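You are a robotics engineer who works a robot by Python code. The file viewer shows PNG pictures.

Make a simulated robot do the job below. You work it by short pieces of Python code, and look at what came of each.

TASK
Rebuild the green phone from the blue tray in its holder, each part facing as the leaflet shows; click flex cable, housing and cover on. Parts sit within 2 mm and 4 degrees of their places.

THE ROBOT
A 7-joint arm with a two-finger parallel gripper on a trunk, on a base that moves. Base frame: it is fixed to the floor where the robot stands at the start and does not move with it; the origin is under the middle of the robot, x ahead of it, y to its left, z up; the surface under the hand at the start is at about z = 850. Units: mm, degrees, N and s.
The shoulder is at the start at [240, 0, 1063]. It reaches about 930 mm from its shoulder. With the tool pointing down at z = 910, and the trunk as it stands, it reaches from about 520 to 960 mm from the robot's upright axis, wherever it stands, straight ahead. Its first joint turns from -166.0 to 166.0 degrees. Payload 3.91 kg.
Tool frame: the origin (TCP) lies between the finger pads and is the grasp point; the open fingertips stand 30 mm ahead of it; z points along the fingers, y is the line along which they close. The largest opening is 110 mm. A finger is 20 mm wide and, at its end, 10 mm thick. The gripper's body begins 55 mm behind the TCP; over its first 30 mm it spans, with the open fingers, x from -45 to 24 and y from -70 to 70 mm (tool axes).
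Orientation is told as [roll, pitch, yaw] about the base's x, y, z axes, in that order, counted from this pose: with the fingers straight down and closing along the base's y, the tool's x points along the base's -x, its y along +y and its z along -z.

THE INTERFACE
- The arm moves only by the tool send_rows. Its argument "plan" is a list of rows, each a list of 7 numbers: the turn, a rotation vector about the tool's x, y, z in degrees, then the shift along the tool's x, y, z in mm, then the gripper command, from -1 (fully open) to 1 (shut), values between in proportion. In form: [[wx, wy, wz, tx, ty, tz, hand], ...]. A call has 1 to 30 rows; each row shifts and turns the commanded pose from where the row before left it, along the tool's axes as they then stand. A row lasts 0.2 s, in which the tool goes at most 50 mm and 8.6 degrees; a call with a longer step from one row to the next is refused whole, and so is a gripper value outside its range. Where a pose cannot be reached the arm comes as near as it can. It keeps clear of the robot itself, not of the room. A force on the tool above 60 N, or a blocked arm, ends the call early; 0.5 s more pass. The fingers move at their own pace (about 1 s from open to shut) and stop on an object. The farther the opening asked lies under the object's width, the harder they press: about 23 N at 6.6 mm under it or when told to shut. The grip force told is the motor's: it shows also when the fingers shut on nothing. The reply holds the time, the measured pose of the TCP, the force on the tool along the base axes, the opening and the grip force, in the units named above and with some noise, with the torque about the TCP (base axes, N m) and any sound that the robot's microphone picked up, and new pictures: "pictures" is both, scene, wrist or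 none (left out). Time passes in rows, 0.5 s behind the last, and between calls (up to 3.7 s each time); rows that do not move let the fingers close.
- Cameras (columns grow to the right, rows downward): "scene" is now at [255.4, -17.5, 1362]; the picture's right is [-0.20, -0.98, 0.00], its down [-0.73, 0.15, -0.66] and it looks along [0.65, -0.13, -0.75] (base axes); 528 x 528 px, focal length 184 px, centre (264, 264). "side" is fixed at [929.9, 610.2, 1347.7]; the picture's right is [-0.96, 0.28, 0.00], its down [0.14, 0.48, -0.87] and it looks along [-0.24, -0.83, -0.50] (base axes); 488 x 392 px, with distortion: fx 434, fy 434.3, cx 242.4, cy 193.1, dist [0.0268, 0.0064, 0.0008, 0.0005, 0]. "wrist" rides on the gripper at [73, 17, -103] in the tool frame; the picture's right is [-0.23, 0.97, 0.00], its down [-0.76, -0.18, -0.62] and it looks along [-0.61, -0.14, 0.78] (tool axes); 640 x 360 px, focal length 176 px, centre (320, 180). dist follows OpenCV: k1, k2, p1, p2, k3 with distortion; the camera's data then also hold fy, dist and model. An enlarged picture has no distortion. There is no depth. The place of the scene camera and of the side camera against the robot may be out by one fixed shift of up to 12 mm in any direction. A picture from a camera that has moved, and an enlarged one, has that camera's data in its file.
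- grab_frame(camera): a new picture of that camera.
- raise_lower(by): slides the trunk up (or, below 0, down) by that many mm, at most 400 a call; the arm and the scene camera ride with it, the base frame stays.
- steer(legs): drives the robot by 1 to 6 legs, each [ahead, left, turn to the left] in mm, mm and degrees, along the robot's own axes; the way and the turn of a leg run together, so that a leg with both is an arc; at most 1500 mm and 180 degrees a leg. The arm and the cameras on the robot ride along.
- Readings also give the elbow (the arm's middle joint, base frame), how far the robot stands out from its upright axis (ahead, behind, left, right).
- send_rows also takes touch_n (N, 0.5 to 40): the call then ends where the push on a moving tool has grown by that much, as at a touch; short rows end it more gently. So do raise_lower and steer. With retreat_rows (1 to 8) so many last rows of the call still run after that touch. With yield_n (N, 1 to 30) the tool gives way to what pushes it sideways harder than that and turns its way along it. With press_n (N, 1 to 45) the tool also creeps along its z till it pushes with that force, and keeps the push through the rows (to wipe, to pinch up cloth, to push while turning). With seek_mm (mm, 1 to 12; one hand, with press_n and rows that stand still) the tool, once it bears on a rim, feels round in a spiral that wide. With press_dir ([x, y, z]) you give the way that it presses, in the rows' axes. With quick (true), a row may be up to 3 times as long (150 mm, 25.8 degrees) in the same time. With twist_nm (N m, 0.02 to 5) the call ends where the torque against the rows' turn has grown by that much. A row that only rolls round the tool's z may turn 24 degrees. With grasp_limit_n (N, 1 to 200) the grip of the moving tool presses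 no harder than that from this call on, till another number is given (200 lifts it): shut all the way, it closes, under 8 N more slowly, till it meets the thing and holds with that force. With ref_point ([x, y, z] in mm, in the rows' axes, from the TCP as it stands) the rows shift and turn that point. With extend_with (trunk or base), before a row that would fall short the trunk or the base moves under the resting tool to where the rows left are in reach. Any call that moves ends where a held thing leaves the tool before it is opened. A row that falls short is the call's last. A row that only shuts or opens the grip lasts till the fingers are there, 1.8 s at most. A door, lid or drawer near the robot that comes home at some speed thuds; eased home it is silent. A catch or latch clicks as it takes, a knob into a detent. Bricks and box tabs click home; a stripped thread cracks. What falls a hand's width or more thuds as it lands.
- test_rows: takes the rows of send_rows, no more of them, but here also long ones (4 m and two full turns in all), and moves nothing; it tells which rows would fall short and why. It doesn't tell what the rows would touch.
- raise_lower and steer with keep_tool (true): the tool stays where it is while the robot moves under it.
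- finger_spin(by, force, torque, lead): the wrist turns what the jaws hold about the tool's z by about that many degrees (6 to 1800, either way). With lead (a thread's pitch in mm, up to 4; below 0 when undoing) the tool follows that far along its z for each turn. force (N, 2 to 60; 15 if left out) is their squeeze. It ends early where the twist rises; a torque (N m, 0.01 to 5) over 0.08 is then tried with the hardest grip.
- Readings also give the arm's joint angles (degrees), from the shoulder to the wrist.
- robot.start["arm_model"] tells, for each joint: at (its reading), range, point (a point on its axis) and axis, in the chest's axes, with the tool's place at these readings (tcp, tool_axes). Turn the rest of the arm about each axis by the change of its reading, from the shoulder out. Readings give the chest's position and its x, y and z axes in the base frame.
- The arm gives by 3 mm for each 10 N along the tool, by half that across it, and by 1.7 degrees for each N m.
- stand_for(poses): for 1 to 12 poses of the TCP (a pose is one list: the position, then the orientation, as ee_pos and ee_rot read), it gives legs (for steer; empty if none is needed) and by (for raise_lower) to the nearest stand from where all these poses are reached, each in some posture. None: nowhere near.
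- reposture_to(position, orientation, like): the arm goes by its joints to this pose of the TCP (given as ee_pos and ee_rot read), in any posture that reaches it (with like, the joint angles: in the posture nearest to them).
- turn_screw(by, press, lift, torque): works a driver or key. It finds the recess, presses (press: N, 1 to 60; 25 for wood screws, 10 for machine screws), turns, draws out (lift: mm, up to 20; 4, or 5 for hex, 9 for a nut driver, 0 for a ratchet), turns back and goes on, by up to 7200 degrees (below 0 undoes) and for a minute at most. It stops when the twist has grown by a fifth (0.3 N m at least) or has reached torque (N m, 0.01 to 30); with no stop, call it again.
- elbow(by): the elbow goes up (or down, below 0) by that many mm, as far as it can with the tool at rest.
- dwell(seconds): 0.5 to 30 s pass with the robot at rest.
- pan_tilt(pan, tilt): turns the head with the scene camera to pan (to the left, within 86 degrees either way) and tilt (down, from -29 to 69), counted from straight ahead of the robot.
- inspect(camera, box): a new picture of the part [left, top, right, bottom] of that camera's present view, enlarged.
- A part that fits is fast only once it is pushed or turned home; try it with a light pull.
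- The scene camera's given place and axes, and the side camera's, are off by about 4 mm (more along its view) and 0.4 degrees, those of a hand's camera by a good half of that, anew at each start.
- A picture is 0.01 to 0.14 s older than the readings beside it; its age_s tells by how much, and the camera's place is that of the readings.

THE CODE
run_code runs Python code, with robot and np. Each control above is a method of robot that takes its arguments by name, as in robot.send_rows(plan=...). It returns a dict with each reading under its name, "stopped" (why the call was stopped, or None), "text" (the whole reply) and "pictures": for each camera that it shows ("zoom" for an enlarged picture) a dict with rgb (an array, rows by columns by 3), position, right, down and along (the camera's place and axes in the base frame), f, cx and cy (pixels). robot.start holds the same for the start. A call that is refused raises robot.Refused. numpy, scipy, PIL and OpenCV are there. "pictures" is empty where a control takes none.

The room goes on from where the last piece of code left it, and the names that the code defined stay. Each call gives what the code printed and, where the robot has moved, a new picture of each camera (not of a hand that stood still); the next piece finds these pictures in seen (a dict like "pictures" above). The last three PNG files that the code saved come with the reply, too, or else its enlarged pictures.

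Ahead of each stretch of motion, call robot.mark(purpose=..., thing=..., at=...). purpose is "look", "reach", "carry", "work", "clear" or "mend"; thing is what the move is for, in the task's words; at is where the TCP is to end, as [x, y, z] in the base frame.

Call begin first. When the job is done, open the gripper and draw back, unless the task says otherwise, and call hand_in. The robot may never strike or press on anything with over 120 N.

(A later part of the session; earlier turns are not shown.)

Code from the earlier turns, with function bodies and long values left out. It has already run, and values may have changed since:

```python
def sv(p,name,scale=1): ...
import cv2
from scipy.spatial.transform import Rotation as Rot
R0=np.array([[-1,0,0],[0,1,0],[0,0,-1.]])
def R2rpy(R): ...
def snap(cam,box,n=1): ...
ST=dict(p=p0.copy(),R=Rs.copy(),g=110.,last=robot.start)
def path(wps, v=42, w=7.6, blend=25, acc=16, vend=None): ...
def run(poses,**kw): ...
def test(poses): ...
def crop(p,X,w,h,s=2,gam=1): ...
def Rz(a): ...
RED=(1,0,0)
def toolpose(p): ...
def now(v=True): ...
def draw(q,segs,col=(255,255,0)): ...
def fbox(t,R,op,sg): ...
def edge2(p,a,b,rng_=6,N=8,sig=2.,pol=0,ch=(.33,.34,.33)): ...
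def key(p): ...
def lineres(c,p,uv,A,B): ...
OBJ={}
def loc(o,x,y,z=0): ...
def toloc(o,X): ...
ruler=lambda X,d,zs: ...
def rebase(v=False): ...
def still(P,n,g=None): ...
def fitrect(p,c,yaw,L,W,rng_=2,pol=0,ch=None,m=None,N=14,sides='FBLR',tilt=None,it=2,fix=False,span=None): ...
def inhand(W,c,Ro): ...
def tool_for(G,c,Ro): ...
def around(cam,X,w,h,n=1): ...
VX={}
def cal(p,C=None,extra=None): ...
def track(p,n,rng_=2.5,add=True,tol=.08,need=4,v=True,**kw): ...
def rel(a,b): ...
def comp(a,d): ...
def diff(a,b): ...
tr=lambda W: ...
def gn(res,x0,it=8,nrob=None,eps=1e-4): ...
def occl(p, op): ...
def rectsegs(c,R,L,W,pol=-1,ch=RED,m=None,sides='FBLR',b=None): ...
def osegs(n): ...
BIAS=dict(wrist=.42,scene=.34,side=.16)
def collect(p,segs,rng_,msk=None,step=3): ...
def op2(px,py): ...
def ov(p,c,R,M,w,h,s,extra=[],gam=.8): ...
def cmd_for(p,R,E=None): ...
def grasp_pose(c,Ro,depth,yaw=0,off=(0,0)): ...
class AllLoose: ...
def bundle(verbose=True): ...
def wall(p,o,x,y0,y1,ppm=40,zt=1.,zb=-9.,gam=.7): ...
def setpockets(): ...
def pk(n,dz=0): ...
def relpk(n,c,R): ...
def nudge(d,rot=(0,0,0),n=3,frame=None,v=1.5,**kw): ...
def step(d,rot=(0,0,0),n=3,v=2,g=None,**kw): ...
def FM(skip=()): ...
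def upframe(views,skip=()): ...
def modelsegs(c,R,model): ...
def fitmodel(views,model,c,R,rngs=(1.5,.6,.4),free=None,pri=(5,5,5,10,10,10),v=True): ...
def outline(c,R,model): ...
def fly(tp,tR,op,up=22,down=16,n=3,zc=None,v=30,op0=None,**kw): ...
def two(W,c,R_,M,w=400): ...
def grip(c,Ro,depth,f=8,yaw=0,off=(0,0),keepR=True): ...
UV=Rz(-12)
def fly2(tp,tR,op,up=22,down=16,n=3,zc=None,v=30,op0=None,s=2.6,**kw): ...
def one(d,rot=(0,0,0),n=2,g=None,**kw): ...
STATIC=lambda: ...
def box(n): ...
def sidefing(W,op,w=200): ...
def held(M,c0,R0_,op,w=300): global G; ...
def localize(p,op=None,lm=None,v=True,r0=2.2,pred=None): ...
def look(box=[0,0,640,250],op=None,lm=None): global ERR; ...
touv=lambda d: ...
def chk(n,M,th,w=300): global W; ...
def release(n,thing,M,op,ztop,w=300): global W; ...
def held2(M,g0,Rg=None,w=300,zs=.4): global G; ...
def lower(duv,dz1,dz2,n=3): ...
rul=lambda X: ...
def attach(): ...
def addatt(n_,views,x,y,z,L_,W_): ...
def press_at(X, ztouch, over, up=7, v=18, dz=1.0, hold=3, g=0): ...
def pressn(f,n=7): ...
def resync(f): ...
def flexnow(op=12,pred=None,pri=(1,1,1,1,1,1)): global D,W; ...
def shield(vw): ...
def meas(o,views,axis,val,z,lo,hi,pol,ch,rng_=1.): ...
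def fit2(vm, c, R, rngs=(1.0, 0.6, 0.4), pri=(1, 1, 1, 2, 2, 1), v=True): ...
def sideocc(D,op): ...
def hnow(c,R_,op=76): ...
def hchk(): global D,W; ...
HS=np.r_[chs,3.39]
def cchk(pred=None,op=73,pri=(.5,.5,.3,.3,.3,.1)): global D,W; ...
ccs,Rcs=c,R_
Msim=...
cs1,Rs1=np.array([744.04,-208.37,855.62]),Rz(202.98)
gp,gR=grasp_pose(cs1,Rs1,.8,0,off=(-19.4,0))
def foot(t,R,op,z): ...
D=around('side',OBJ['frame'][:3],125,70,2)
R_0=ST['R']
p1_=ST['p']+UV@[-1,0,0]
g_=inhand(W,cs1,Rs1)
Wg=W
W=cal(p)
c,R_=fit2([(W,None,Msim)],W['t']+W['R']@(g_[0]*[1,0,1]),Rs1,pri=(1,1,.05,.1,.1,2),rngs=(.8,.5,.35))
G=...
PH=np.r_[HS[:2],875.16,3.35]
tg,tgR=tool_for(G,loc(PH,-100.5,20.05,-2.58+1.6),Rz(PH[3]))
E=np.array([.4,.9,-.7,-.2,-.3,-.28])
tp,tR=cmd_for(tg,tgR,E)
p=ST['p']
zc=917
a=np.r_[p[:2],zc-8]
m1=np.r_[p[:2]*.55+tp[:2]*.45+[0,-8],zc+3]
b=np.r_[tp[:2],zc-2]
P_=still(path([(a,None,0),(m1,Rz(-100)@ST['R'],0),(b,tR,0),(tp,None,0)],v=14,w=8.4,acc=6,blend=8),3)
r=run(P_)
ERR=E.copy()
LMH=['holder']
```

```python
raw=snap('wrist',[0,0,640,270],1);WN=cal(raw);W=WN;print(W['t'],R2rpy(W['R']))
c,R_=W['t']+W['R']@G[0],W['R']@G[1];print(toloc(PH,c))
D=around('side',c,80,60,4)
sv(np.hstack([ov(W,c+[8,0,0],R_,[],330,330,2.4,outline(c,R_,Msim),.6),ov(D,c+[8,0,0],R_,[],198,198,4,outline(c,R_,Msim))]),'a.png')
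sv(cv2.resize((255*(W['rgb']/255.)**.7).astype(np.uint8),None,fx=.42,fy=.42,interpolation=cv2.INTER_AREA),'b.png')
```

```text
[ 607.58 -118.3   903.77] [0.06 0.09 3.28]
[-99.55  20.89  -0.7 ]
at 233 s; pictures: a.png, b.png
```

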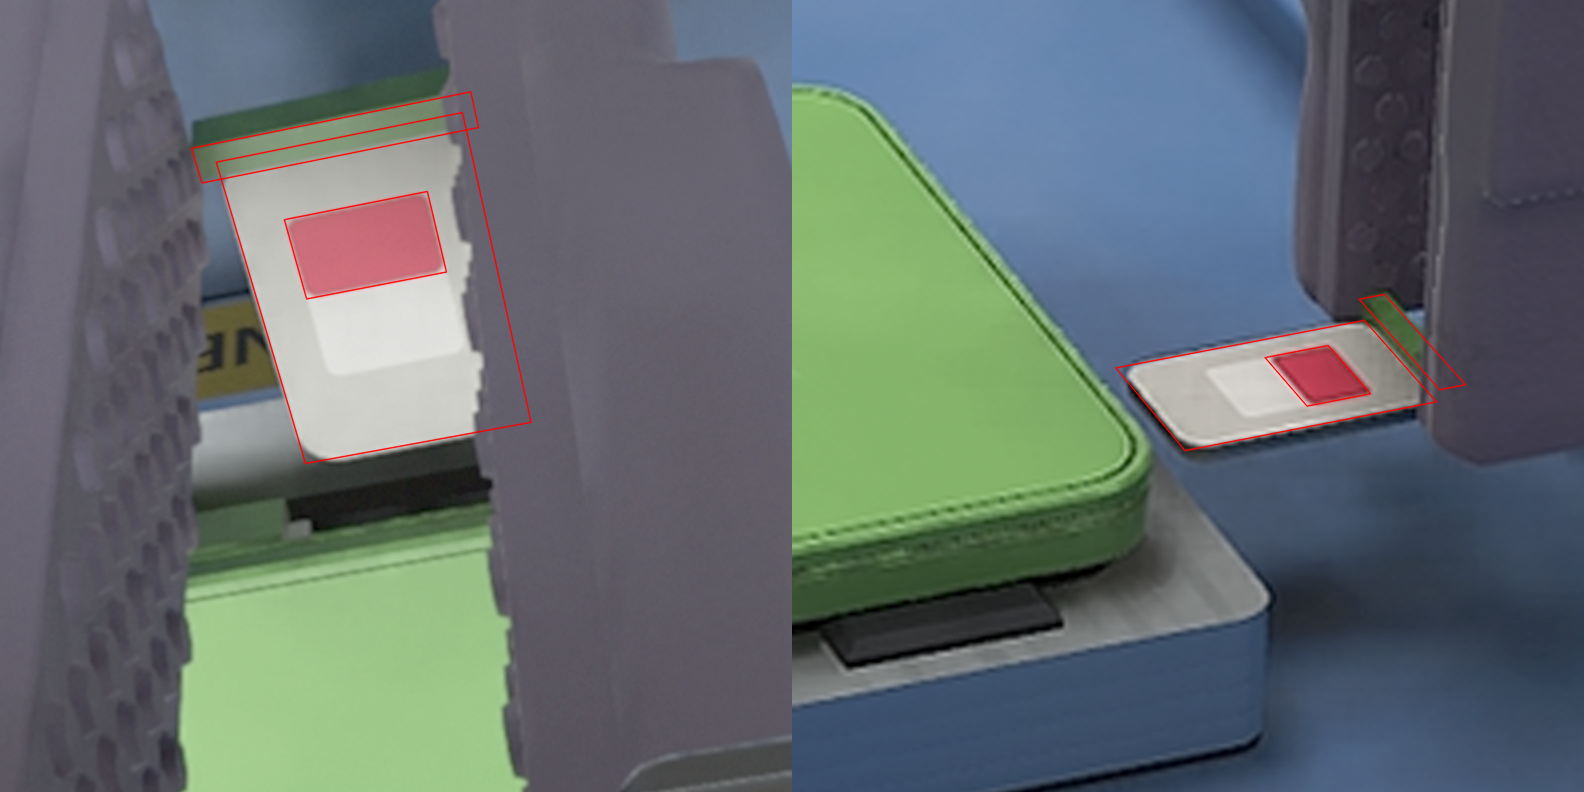

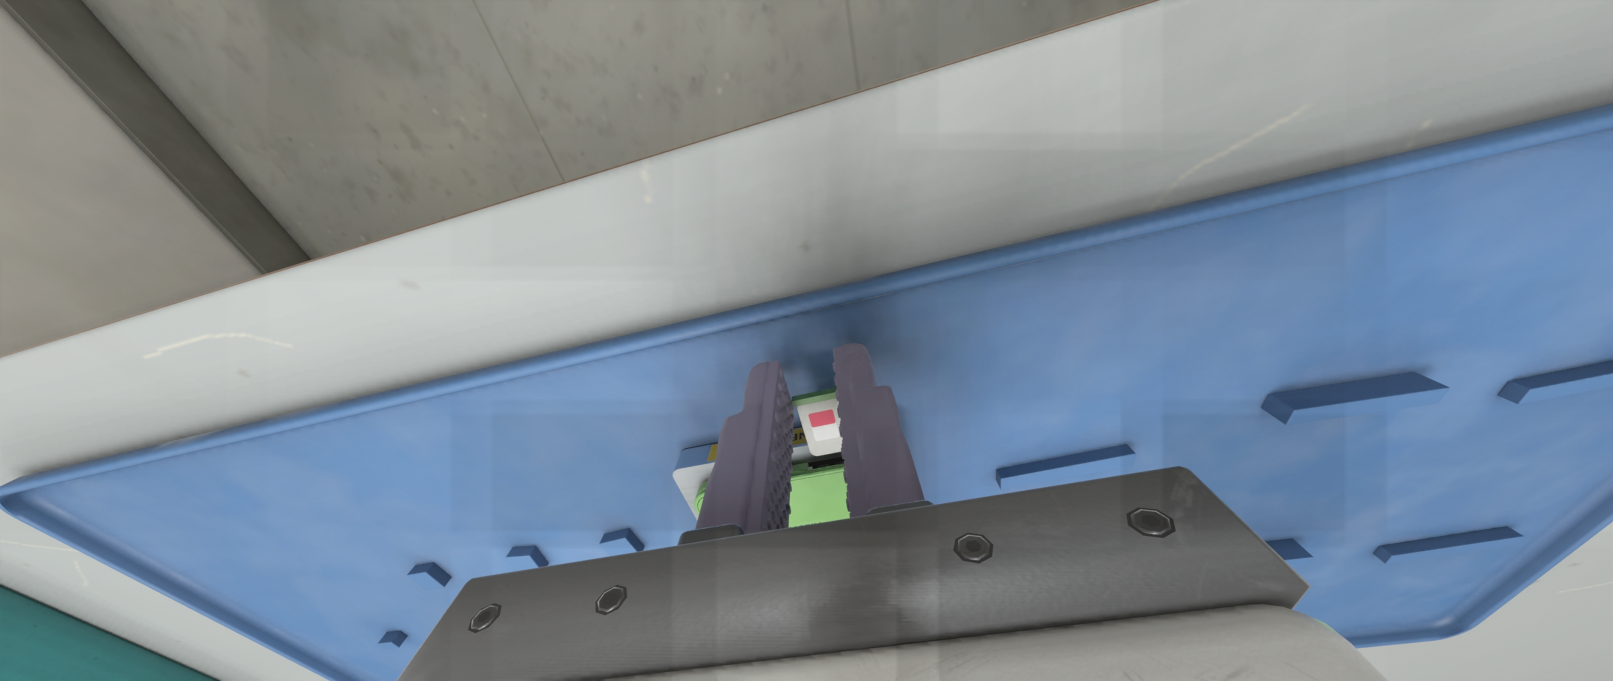

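```python
HO=OBJ['holder'];RH_=Rz(HO[3])
def seg(o,A,B,n,pol=-1,ch=RED,b=1): return dict(A=loc(o,*A),B=loc(o,*B),n=Rz(o[3])@np.array(n,float),pol=pol,ch=ch,b=b)
SEGW=[seg(HO,(-89.1,10,0),(-89.1,4,0),(-1,0,0)),seg(HO,(-89.1,-30,0),(-89.1,-40,0),(-1,0,0)),seg(HO,(-83,-46.05,0),(-58,-46.05,0),(0,-1,0))]
Msd=[dict(Msim[0]),dict(Msim[1])]
def simloc(raw,D,x0=None,v=True,segw=None):
    segw=SEGW if segw is None else segw
    t0,R0_=toolpose(raw);x=np.zeros(6) if x0 is None else x0
    def build(x):
        q=cal(raw,extra=x);return q,modelsegs(q['t']+q['R']@G[0],q['R']@G[1],Msd)
    for rg in (1.4,.8,.5):
        q,sg=build(x)
        for i,s in enumerate(sg): s['i']=i
        o1=collect(q,segw,rg,None,step=1);o2=[(s['i'],uv) for s,uv in collect(D,sg,rg,None,step=1)]
        def res(x):
            q,sg=build(x)
            return np.r_[np.concatenate([(lineres(q,raw,uv,s['A'],s['B'])-BIAS['wrist']*s['b'])/.5 for s,uv in o1]+[(lineres(D,D,uv,sg[i]['A'],sg[i]['B'])-BIAS['side']*sg[i]['b'])/.5 for i,uv in o2]),x/[1,1,1,.08,.08,.08]]
        x,sd_=gn(res,x,6,len(res(x))-6)
    VX[key(raw)]=x;q=cal(raw);rr=res(x)[:-6];c,R_=q['t']+q['R']@G[0],q['R']@G[1]
    tip=toloc(PH,c+R_@[12.05,0,-.72])
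    print('   tool',q['t'],R2rpy(q['R']),'sd',sd_[:3],'minus cmd',q['t']-ST['p'],'inl %d/%d'%((abs(rr)<1.5).sum(),len(rr)),[len(uv) for _,uv in o1])
    print('   tongue tip',tip,'off slot axis',tip[1]-20.05,tip[2]+3.3,'angles',Rot.from_matrix(Rz(PH[3]).T@R_).as_euler('xyz',degrees=True))
    return q,c,R_
SLOT=[np.array([loc(PH,-80.6,y,z) for y,z in ((12.2,-2.2),(27.9,-2.2),(27.9,-4.4),(12.2,-4.4),(12.2,-2.2))])]
def simshow():
    X=loc(PH,-88,17,-3)
    sv(np.hstack([ov(W,X,R_,[],330,330,2.4,outline(c,R_,Msim)+SLOT+[np.array([s['A'],s['B']]) for s in SEGW],.6),ov(D,X,R_,[],198,198,4,outline(c,R_,Msim))]),'a.png')
c2,R2=fit2([(W,None,Msim)],c,R_,pri=(1,1,.05,.1,.1,2),rngs=(.8,.5,.35));print(inhand(W,c2,R2)[0],G[0])
W,c,R_=simloc(raw,D);simshow()
sv(np.vstack([wall(W,PH,-80.6,36,4,ppm=40,zt=1,zb=-8,gam=.5),wall(W,PH,-83.1,36,4,ppm=40,zt=4,zb=-6,gam=.6)]),'b.png')
sv(draw(crop(W,loc(HO,-80,-38,0),300,300,3,.7),[np.array([s['A'],s['B']]) for s in SEGW],(255,0,0)),'c.png')
```

```text
part [ 626.81 -117.05  874.47] rpy [0.18 0.15 3.31] sd [0.04 0.02 0.05 0.1  0.09 0.17] inl 52/55 med 0.38
[-19.31   0.12  29.27] [-19.29   0.13  29.27]
   tool [ 607.2  -118.42  903.67] [0.17 0.15 3.33] sd [0.06 0.1  0.06] minus cmd [ 1.05  1.53 -0.44] inl 98/98 [4, 9, 22]
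   tongue tip [-87.92  20.92  -1.6 ] off slot axis 0.8658607920557024 1.6955358110274572 angles [0.32 0.3  0.19]
at 233 s; pictures: a.png, b.png, c.png
```

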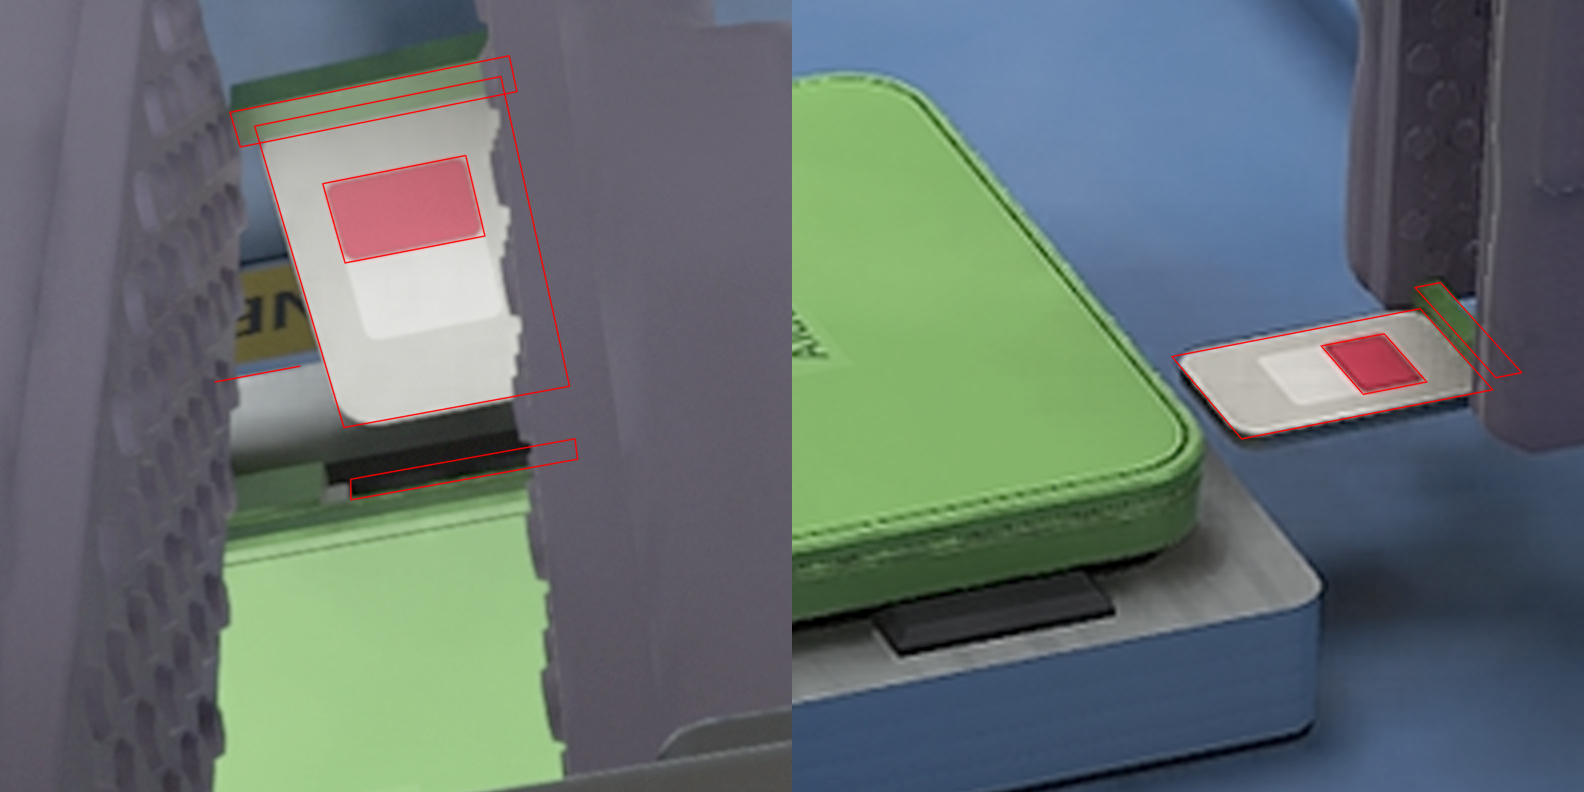

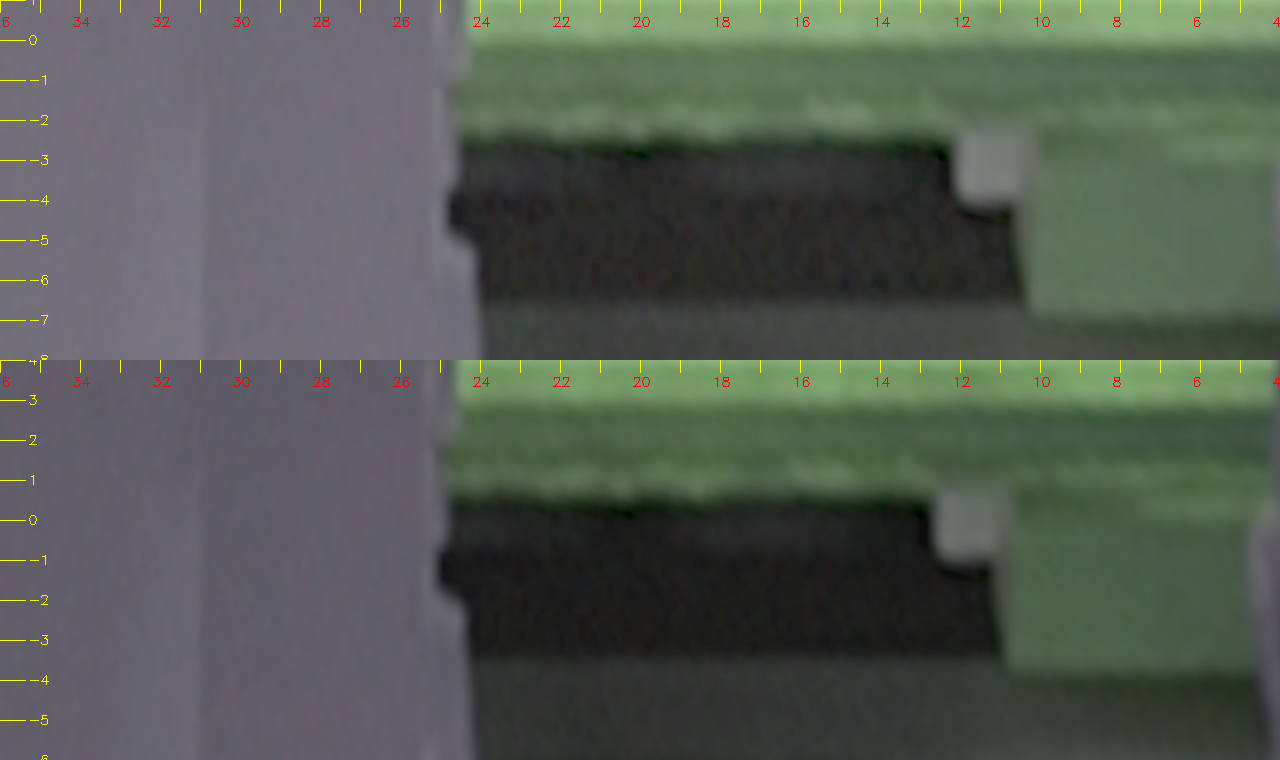

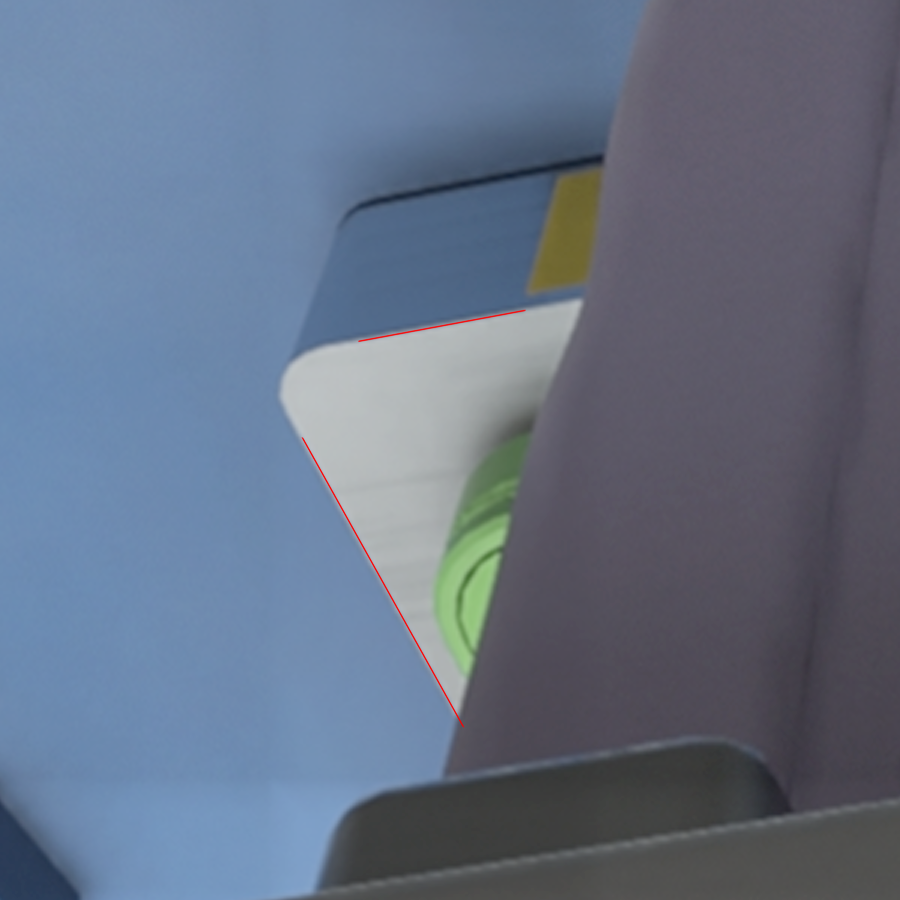

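```python
def simchk():
    global W,D,c,R_
    raw=snap('wrist',[240,125,380,225],1);D=around('side',loc(PH,-90,17,-3),80,60,3)
    x0=np.r_[ST['p']+ERR[:3]-toolpose(raw)[0],0,0,0]
    W,c,R_=simloc(raw,D,x0);ERR[:3]=W['t']-ST['p'];simshow()
    c2,R2=fit2([(W,None,Msim[1:])],c,R_,pri=(1,1,.05,.1,.1,2),rngs=(.8,.5,.35),v=False);print('   slip',inhand(W,c2,R2)[0]-G[0])
ERR[:3]=W['t']-ST['p']
r=one(UV@[3.5,0,-1.7],n=3);simchk()
sv(wall(W,PH,-80.6,36,4,ppm=40,zt=1,zb=-10,gam=.5),'b.png')
```

```text
t 233.5 pos [610.9, -119.4, 900.4] rot [0.0, 0.1, 3.4] F [0.5, -0.2, -0.3] M [-0.01, 0.01, -0.03] open 16.1 gf 8.9 q [-45.5, 95.9, 85.9, 125.7, 82.8, 89.9, 96.3]  
    mean force: [0.04, 0.01, -0.1]
    joints allow a turn about the tool's z of: [70.0, -270.0]
   cmd [ 609.58 -120.68  902.4 ] [0.07 0.14 3.42] err [ 1.32  1.28 -2.  ] [-0.07 -0.04 -0.02]
   tool [ 610.19 -119.08  901.58] [0.13 0.24 3.4 ] sd [0.06 0.1  0.05] minus cmd [ 0.61  1.6  -0.83] inl 94/94 [5, 9, 24]
   tongue tip [-85.03  20.09  -3.74] off slot axis 0.04499591802504099 -0.43826472280495654 angles [0.28 0.39 0.26]
   slip [-0.01 -0.01  0.01]
at 234 s; pictures: scene, wrist, side, a.png, b.png
```

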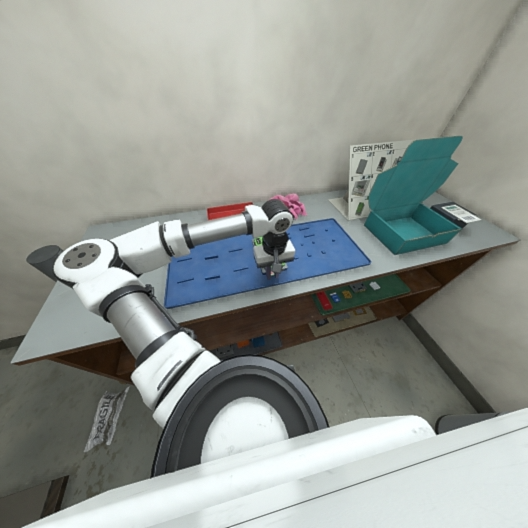

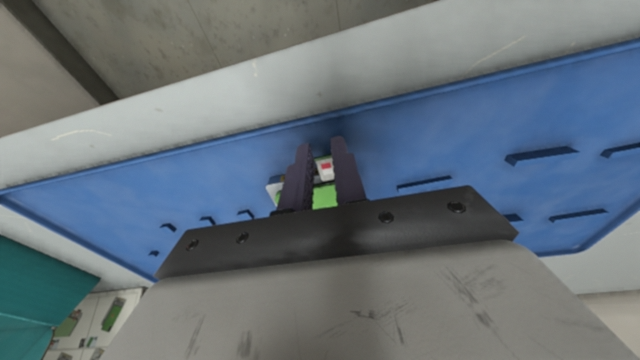

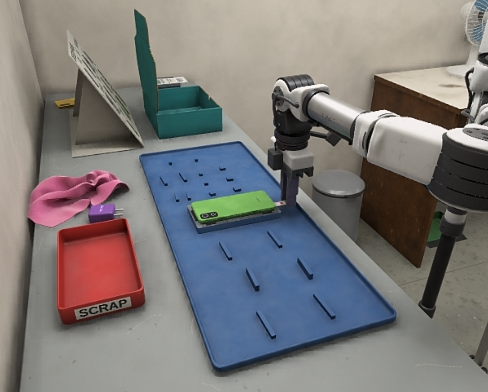

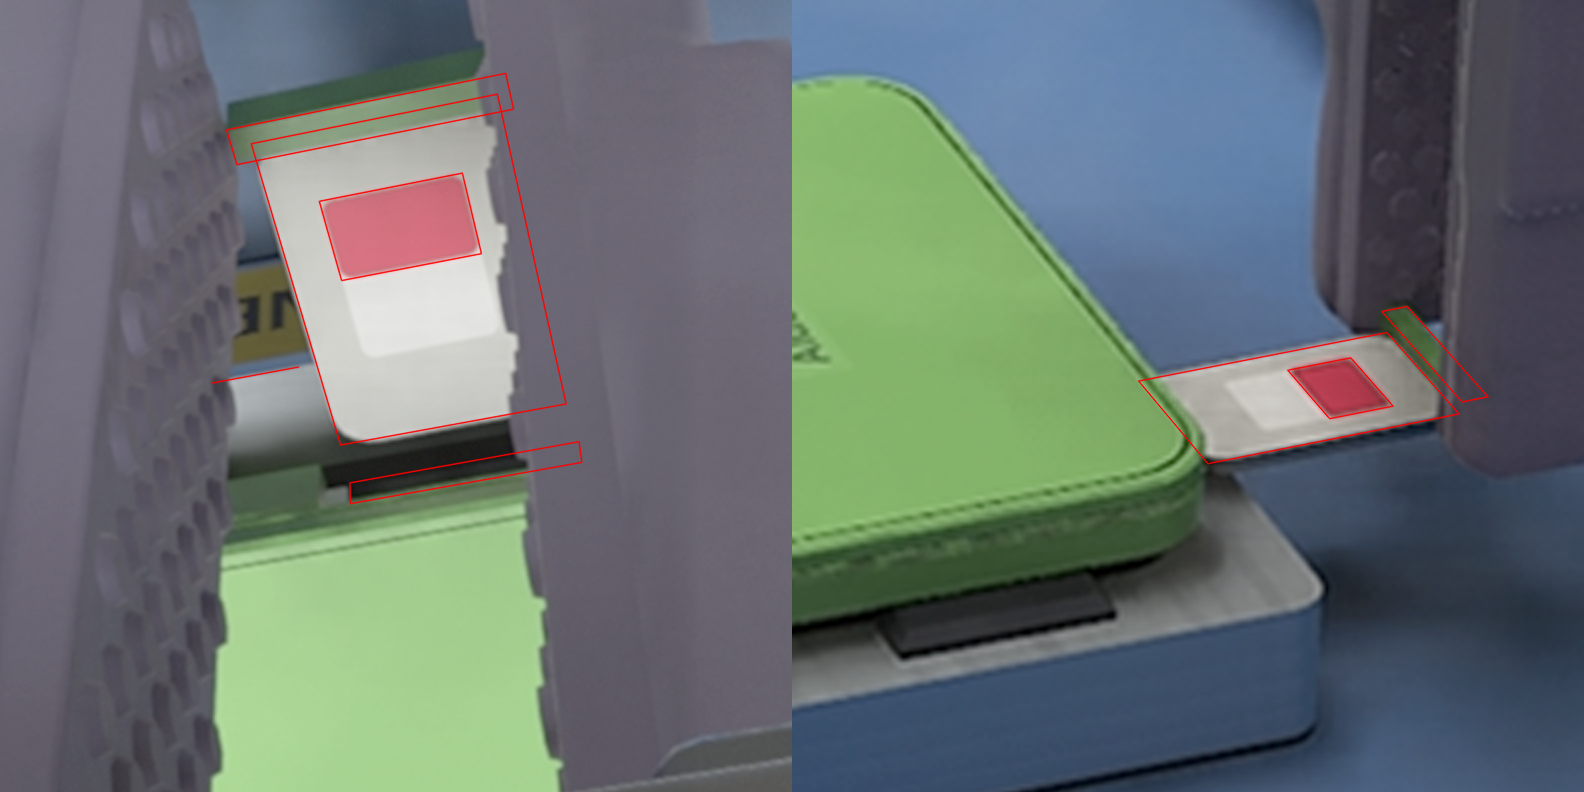

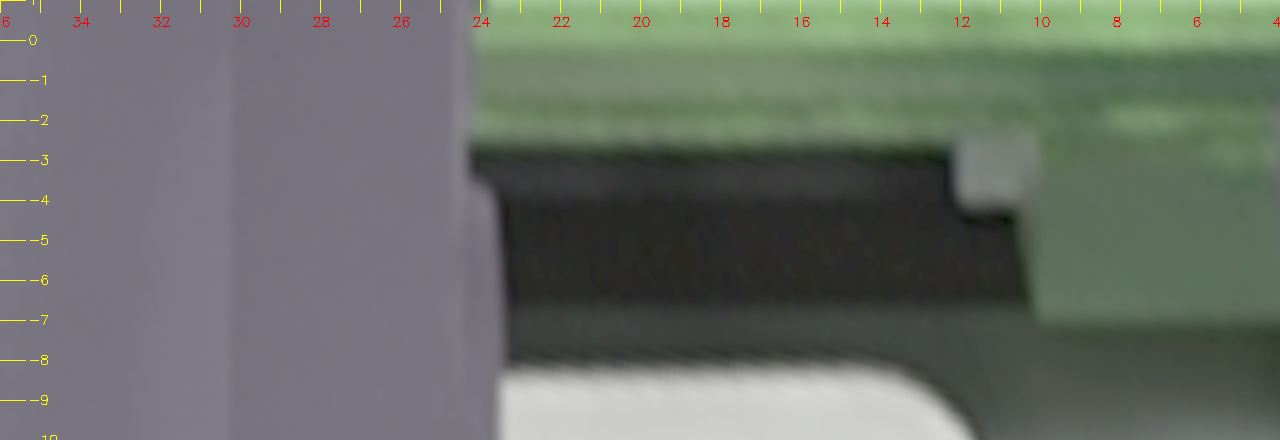

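```python
r=one(UV@[3.1,1.0,0],UV@[0,-.9,0],n=3);simchk()
sv(wall(W,PH,-80.6,36,4,ppm=40,zt=1,zb=-10,gam=.5),'b.png')
```

```text
t 234.4 pos [613.7, -118.5, 901.3] rot [-0.3, -0.9, 3.5] F [-0.9, -0.8, -0.5] M [0.01, 0.0, 0.02] open 16.1 gf 8.3 q [-45.7, 95.9, 86.0, 125.7, 83.7, 89.5, 96.4]  
    mean force: [0.41, -0.22, 0.27]
    joints allow a turn about the tool's z of: [70.0, -270.0]
   cmd [ 612.82 -120.34  902.4 ] [-0.17 -0.73  3.42] err [ 0.88  1.84 -1.1 ] [-0.12 -0.18  0.07]
   tool [ 613.79 -118.7   901.61] [-0.13 -0.81  3.4 ] sd [0.06 0.1  0.05] minus cmd [ 0.97  1.65 -0.79] inl 89/89 [3, 9, 24]
   tongue tip [-80.87  20.13  -3.13] off slot axis 0.08367007694469208 0.16994865436201945 angles [ 0.02 -0.66  0.26]
   slip [-0.01 -0.01  0.01]
at 234 s; pictures: scene, wrist, side, a.png, b.png
```

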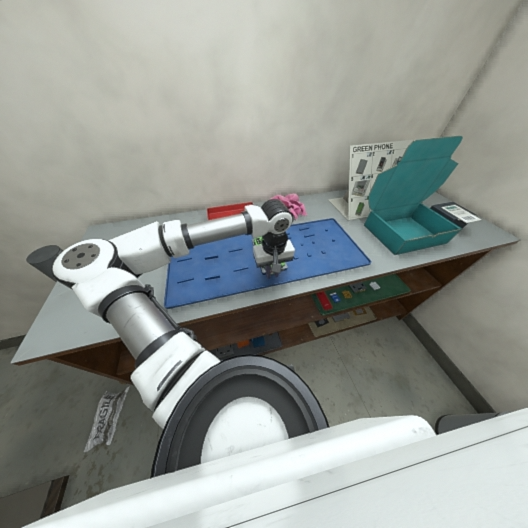

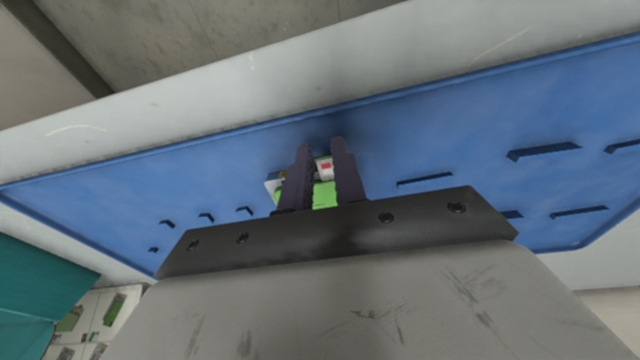

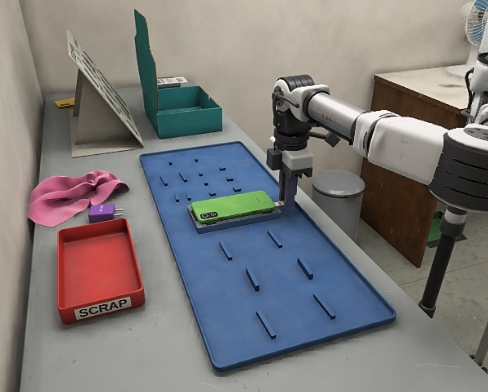

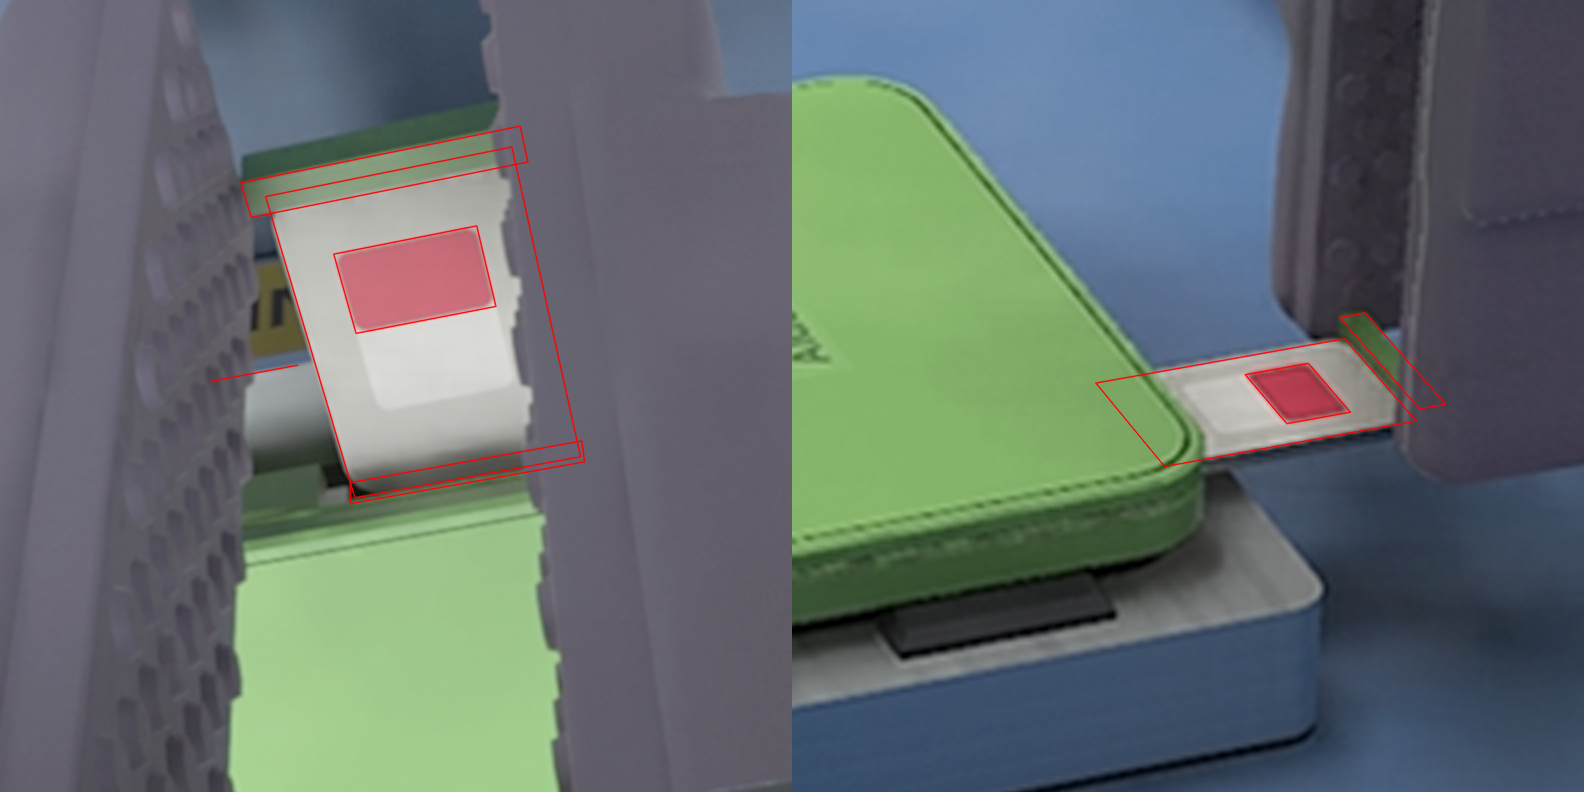

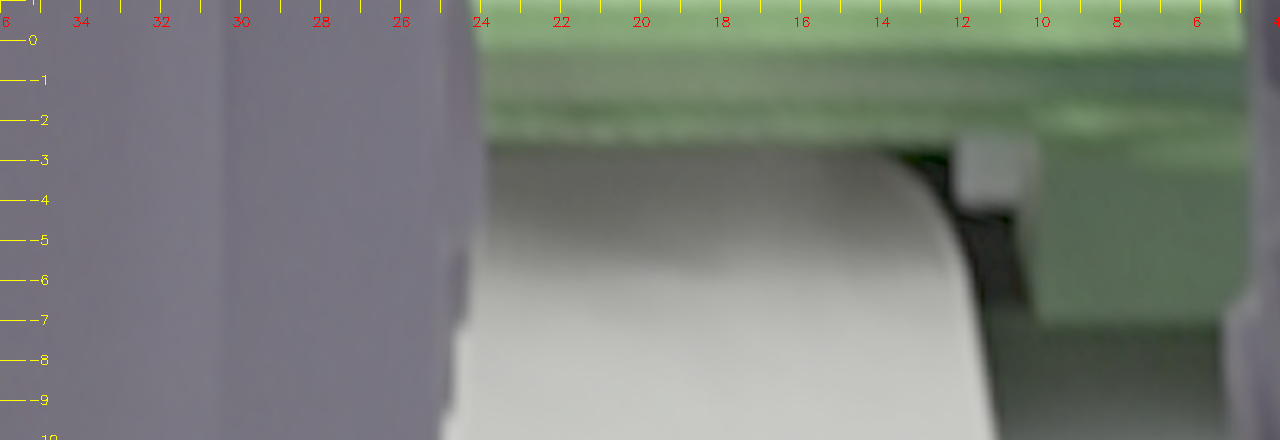

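```python
ex_=Rz(PH[3])[:,0];p0_=ST['p'].copy();R_0=ST['R']
robot.mark(purpose='work',thing='SIM tray',at=(W['t']+ex_*17.5).tolist())
r=run(still([(p0_+ex_*d_,R_0,0) for d_ in (1.5,3.8,7.6,11.4,15.2,17.3)],3),touch_n=4)
Msd=[dict(Msim[0],sides='LR'),dict(Msim[1])]
try: simchk()
except Exception as e_: print('fit failed',e_)
X=loc(PH,-88,17,-3)
sv(np.hstack([crop(cal(snap('wrist',[240,125,380,225])),X,330,330,2.4,.6)['rgb'],crop(D,X,198,198,4,.7)['rgb']]),'b.png')
```

```text
t 236.4 pos [631.5, -117.9, 901.1] rot [-0.3, -0.9, 3.5] F [-0.3, 0.9, -0.8] M [0.02, -0.01, 0.03] open 16.1 gf 8.4 q [-44.8, 95.9, 86.3, 122.6, 83.9, 89.6, 98.7]  
    mean force: [-0.33, 0.47, 0.0]
    joints allow a turn about the tool's z of: [70.0, -270.0]
   cmd [ 630.09 -119.33  902.4 ] [-0.17 -0.73  3.42] err [ 1.41  1.43 -1.3 ] [-0.12 -0.18  0.07]
   tool [ 631.2  -118.53  901.11] [-0.16 -0.87  3.42] sd [0.14 0.16 0.13] minus cmd [ 1.11  0.8  -1.3 ] inl 46/46 [9, 24]
   tongue tip [-63.44  19.27  -3.6 ] off slot axis -0.7774201258789155 -0.29889733032582644 angles [-0.01 -0.72  0.27]
   slip [ 0.    0.25 -0.  ]
at 237 s; pictures: scene, wrist, side, a.png, b.png
```

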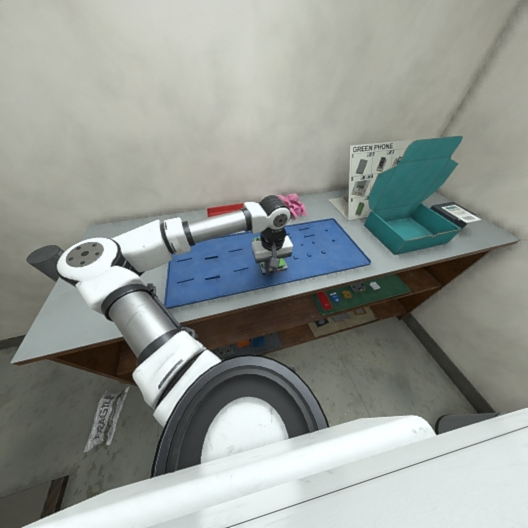

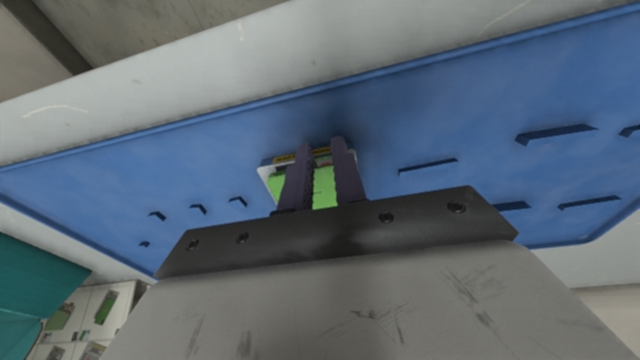

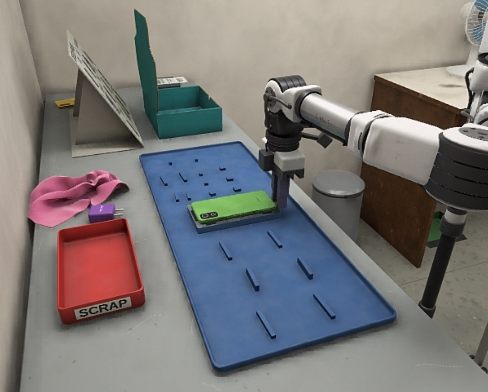

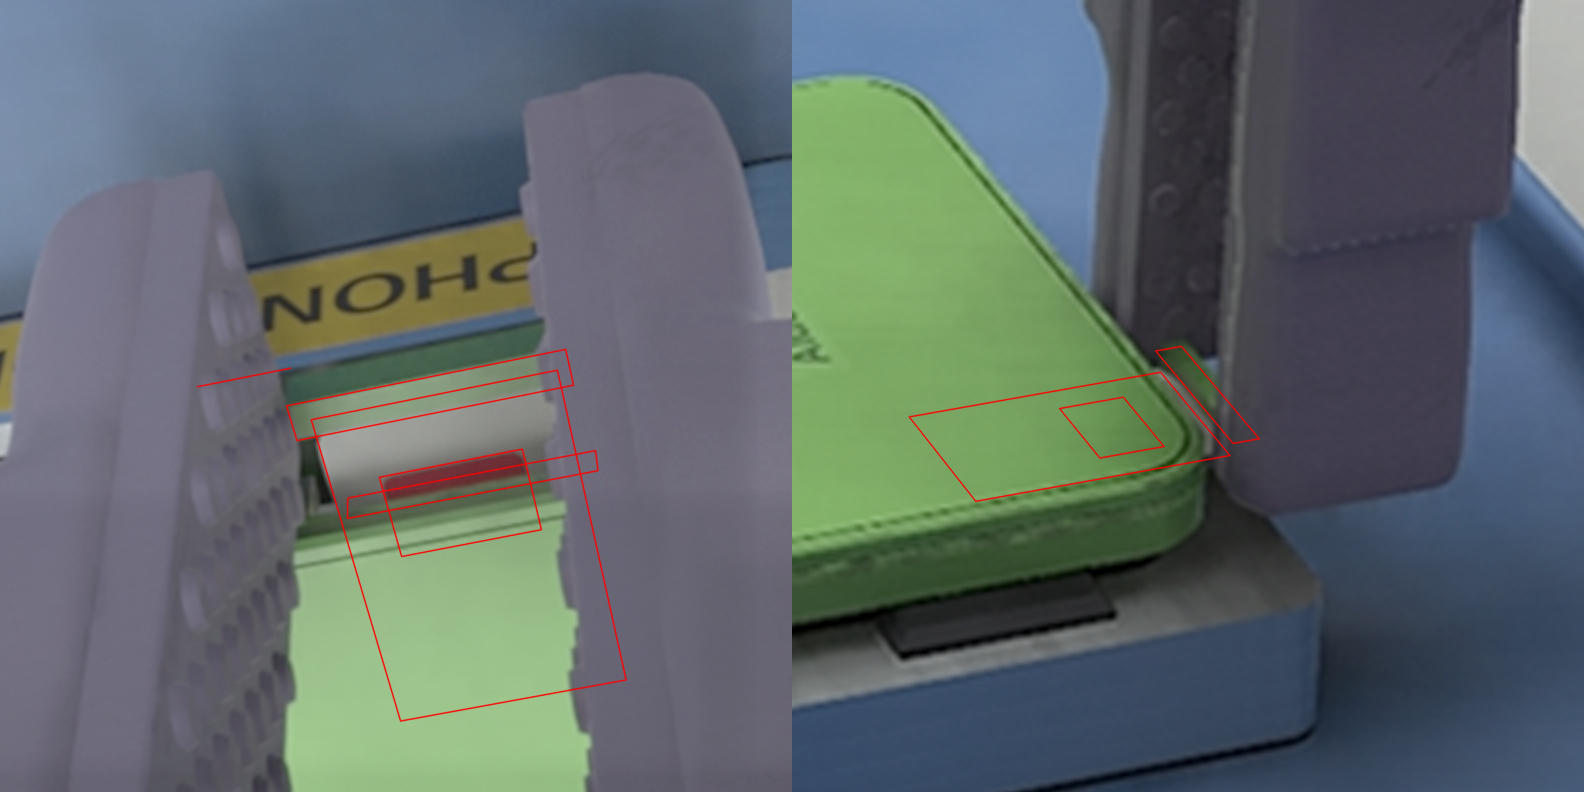

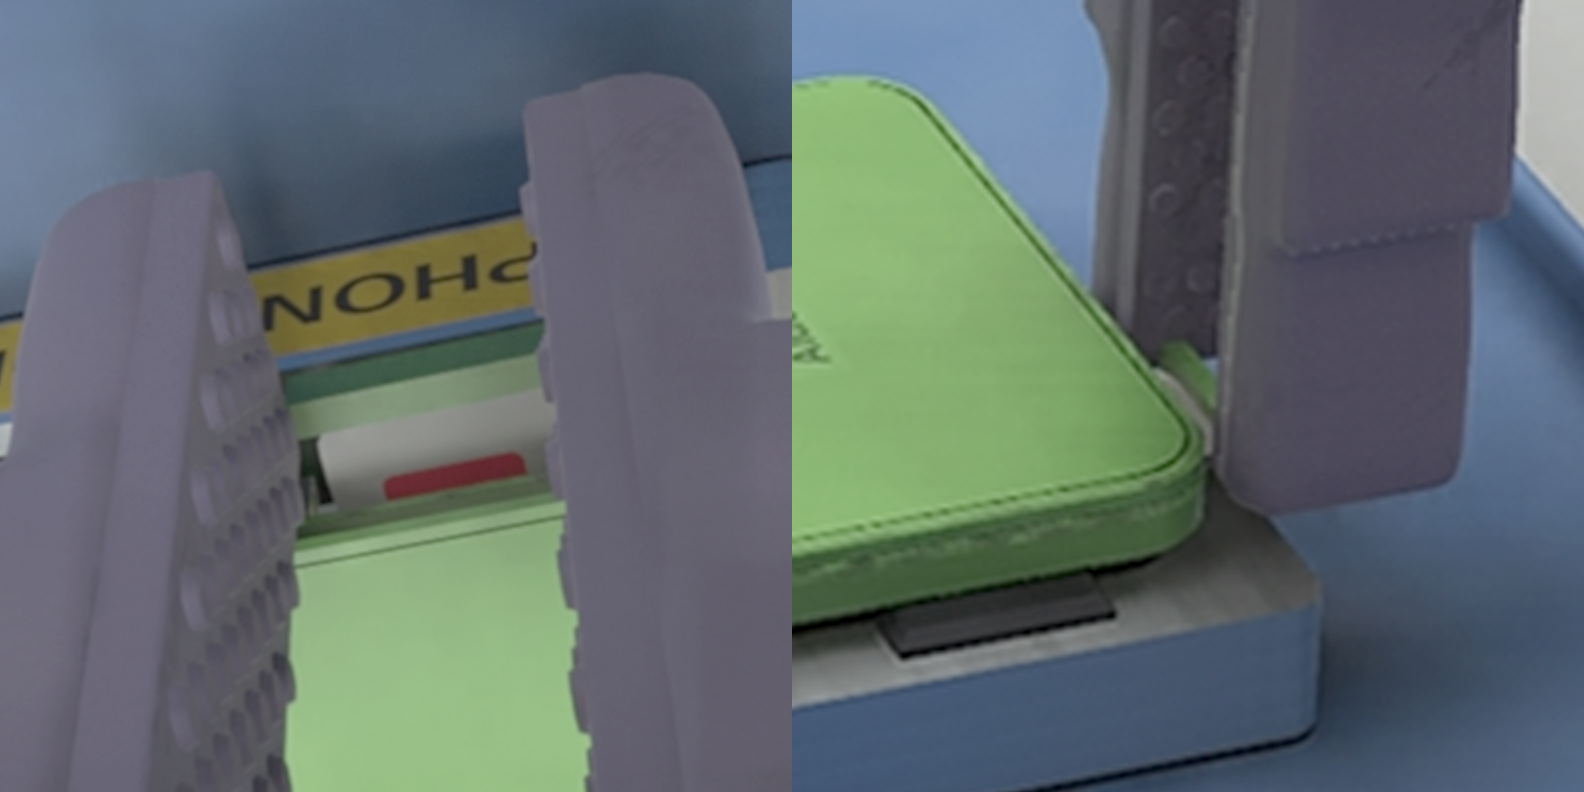

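```python
p0_=ST['p'].copy();R_0=ST['R'];ey_=Rz(PH[3])[:,1]
ERR[:3]=[1.0,1.3,-1.0]
tp=loc(PH,-106.8,20.05,898.6-875.16)-ERR[:3]
Rt_=lambda a: Rot.from_rotvec(-a*ey_,degrees=True).as_matrix()@R_0
robot.mark(purpose='work',thing='SIM tray',at=loc(PH,-96.4,20.05,23.4).tolist())
r=run([(p0_,R_0,22)]+[(p0_+(tp-p0_)*np.array([k_,k_,k_**2]),Rt_(7.5*k_**2),22) for k_ in (.3,.7,1)]+[(tp,Rt_(7.5),22),(tp,Rt_(7.5),0)])
W=look(lm=['holder'],op=0);print(toloc(PH,W['t']),W['t'][2])
D=around('side',loc(PH,-90,17,-3),80,60,3)
sv(np.hstack([crop(W,X,500,500,1.6,.6)['rgb'],crop(D,X,200,200,4,.7)['rgb']]),'b.png')
```

```text
t 239.5 pos [619.2, -118.5, 898.3] rot [-0.4, -8.5, 3.4] F [0.4, 0.9, -0.1] M [0.01, -0.02, -0.02] open 0.0 gf 9.5 q [-46.5, 97.1, 86.9, 129.5, 91.0, 87.0, 93.2]  
    mean force: [0.09, -0.17, -0.03]
    joints allow a turn about the tool's z of: [70.0, -260.0]
   cmd [ 618.6  -119.61  899.6 ] [-0.18 -8.23  3.42] err [ 0.6   1.11 -1.3 ] [-0.2  -0.28 -0.06]
   true [ 620.08 -118.64  898.15] [-0.3  -8.42  3.35] sd [0.11 0.12 0.17] minus cmd [ 1.48  0.97 -1.45 -0.11 -0.2  -0.1 ] inl 20/20 med 0.09 1 marks
   moved uv [-10.86  -2.42  -2.95] [ 1.86 -7.32 -0.08]
[-106.34   19.69   22.99] 898.1515775748478
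at 240 s; pictures: scene, wrist, side, b.png
```

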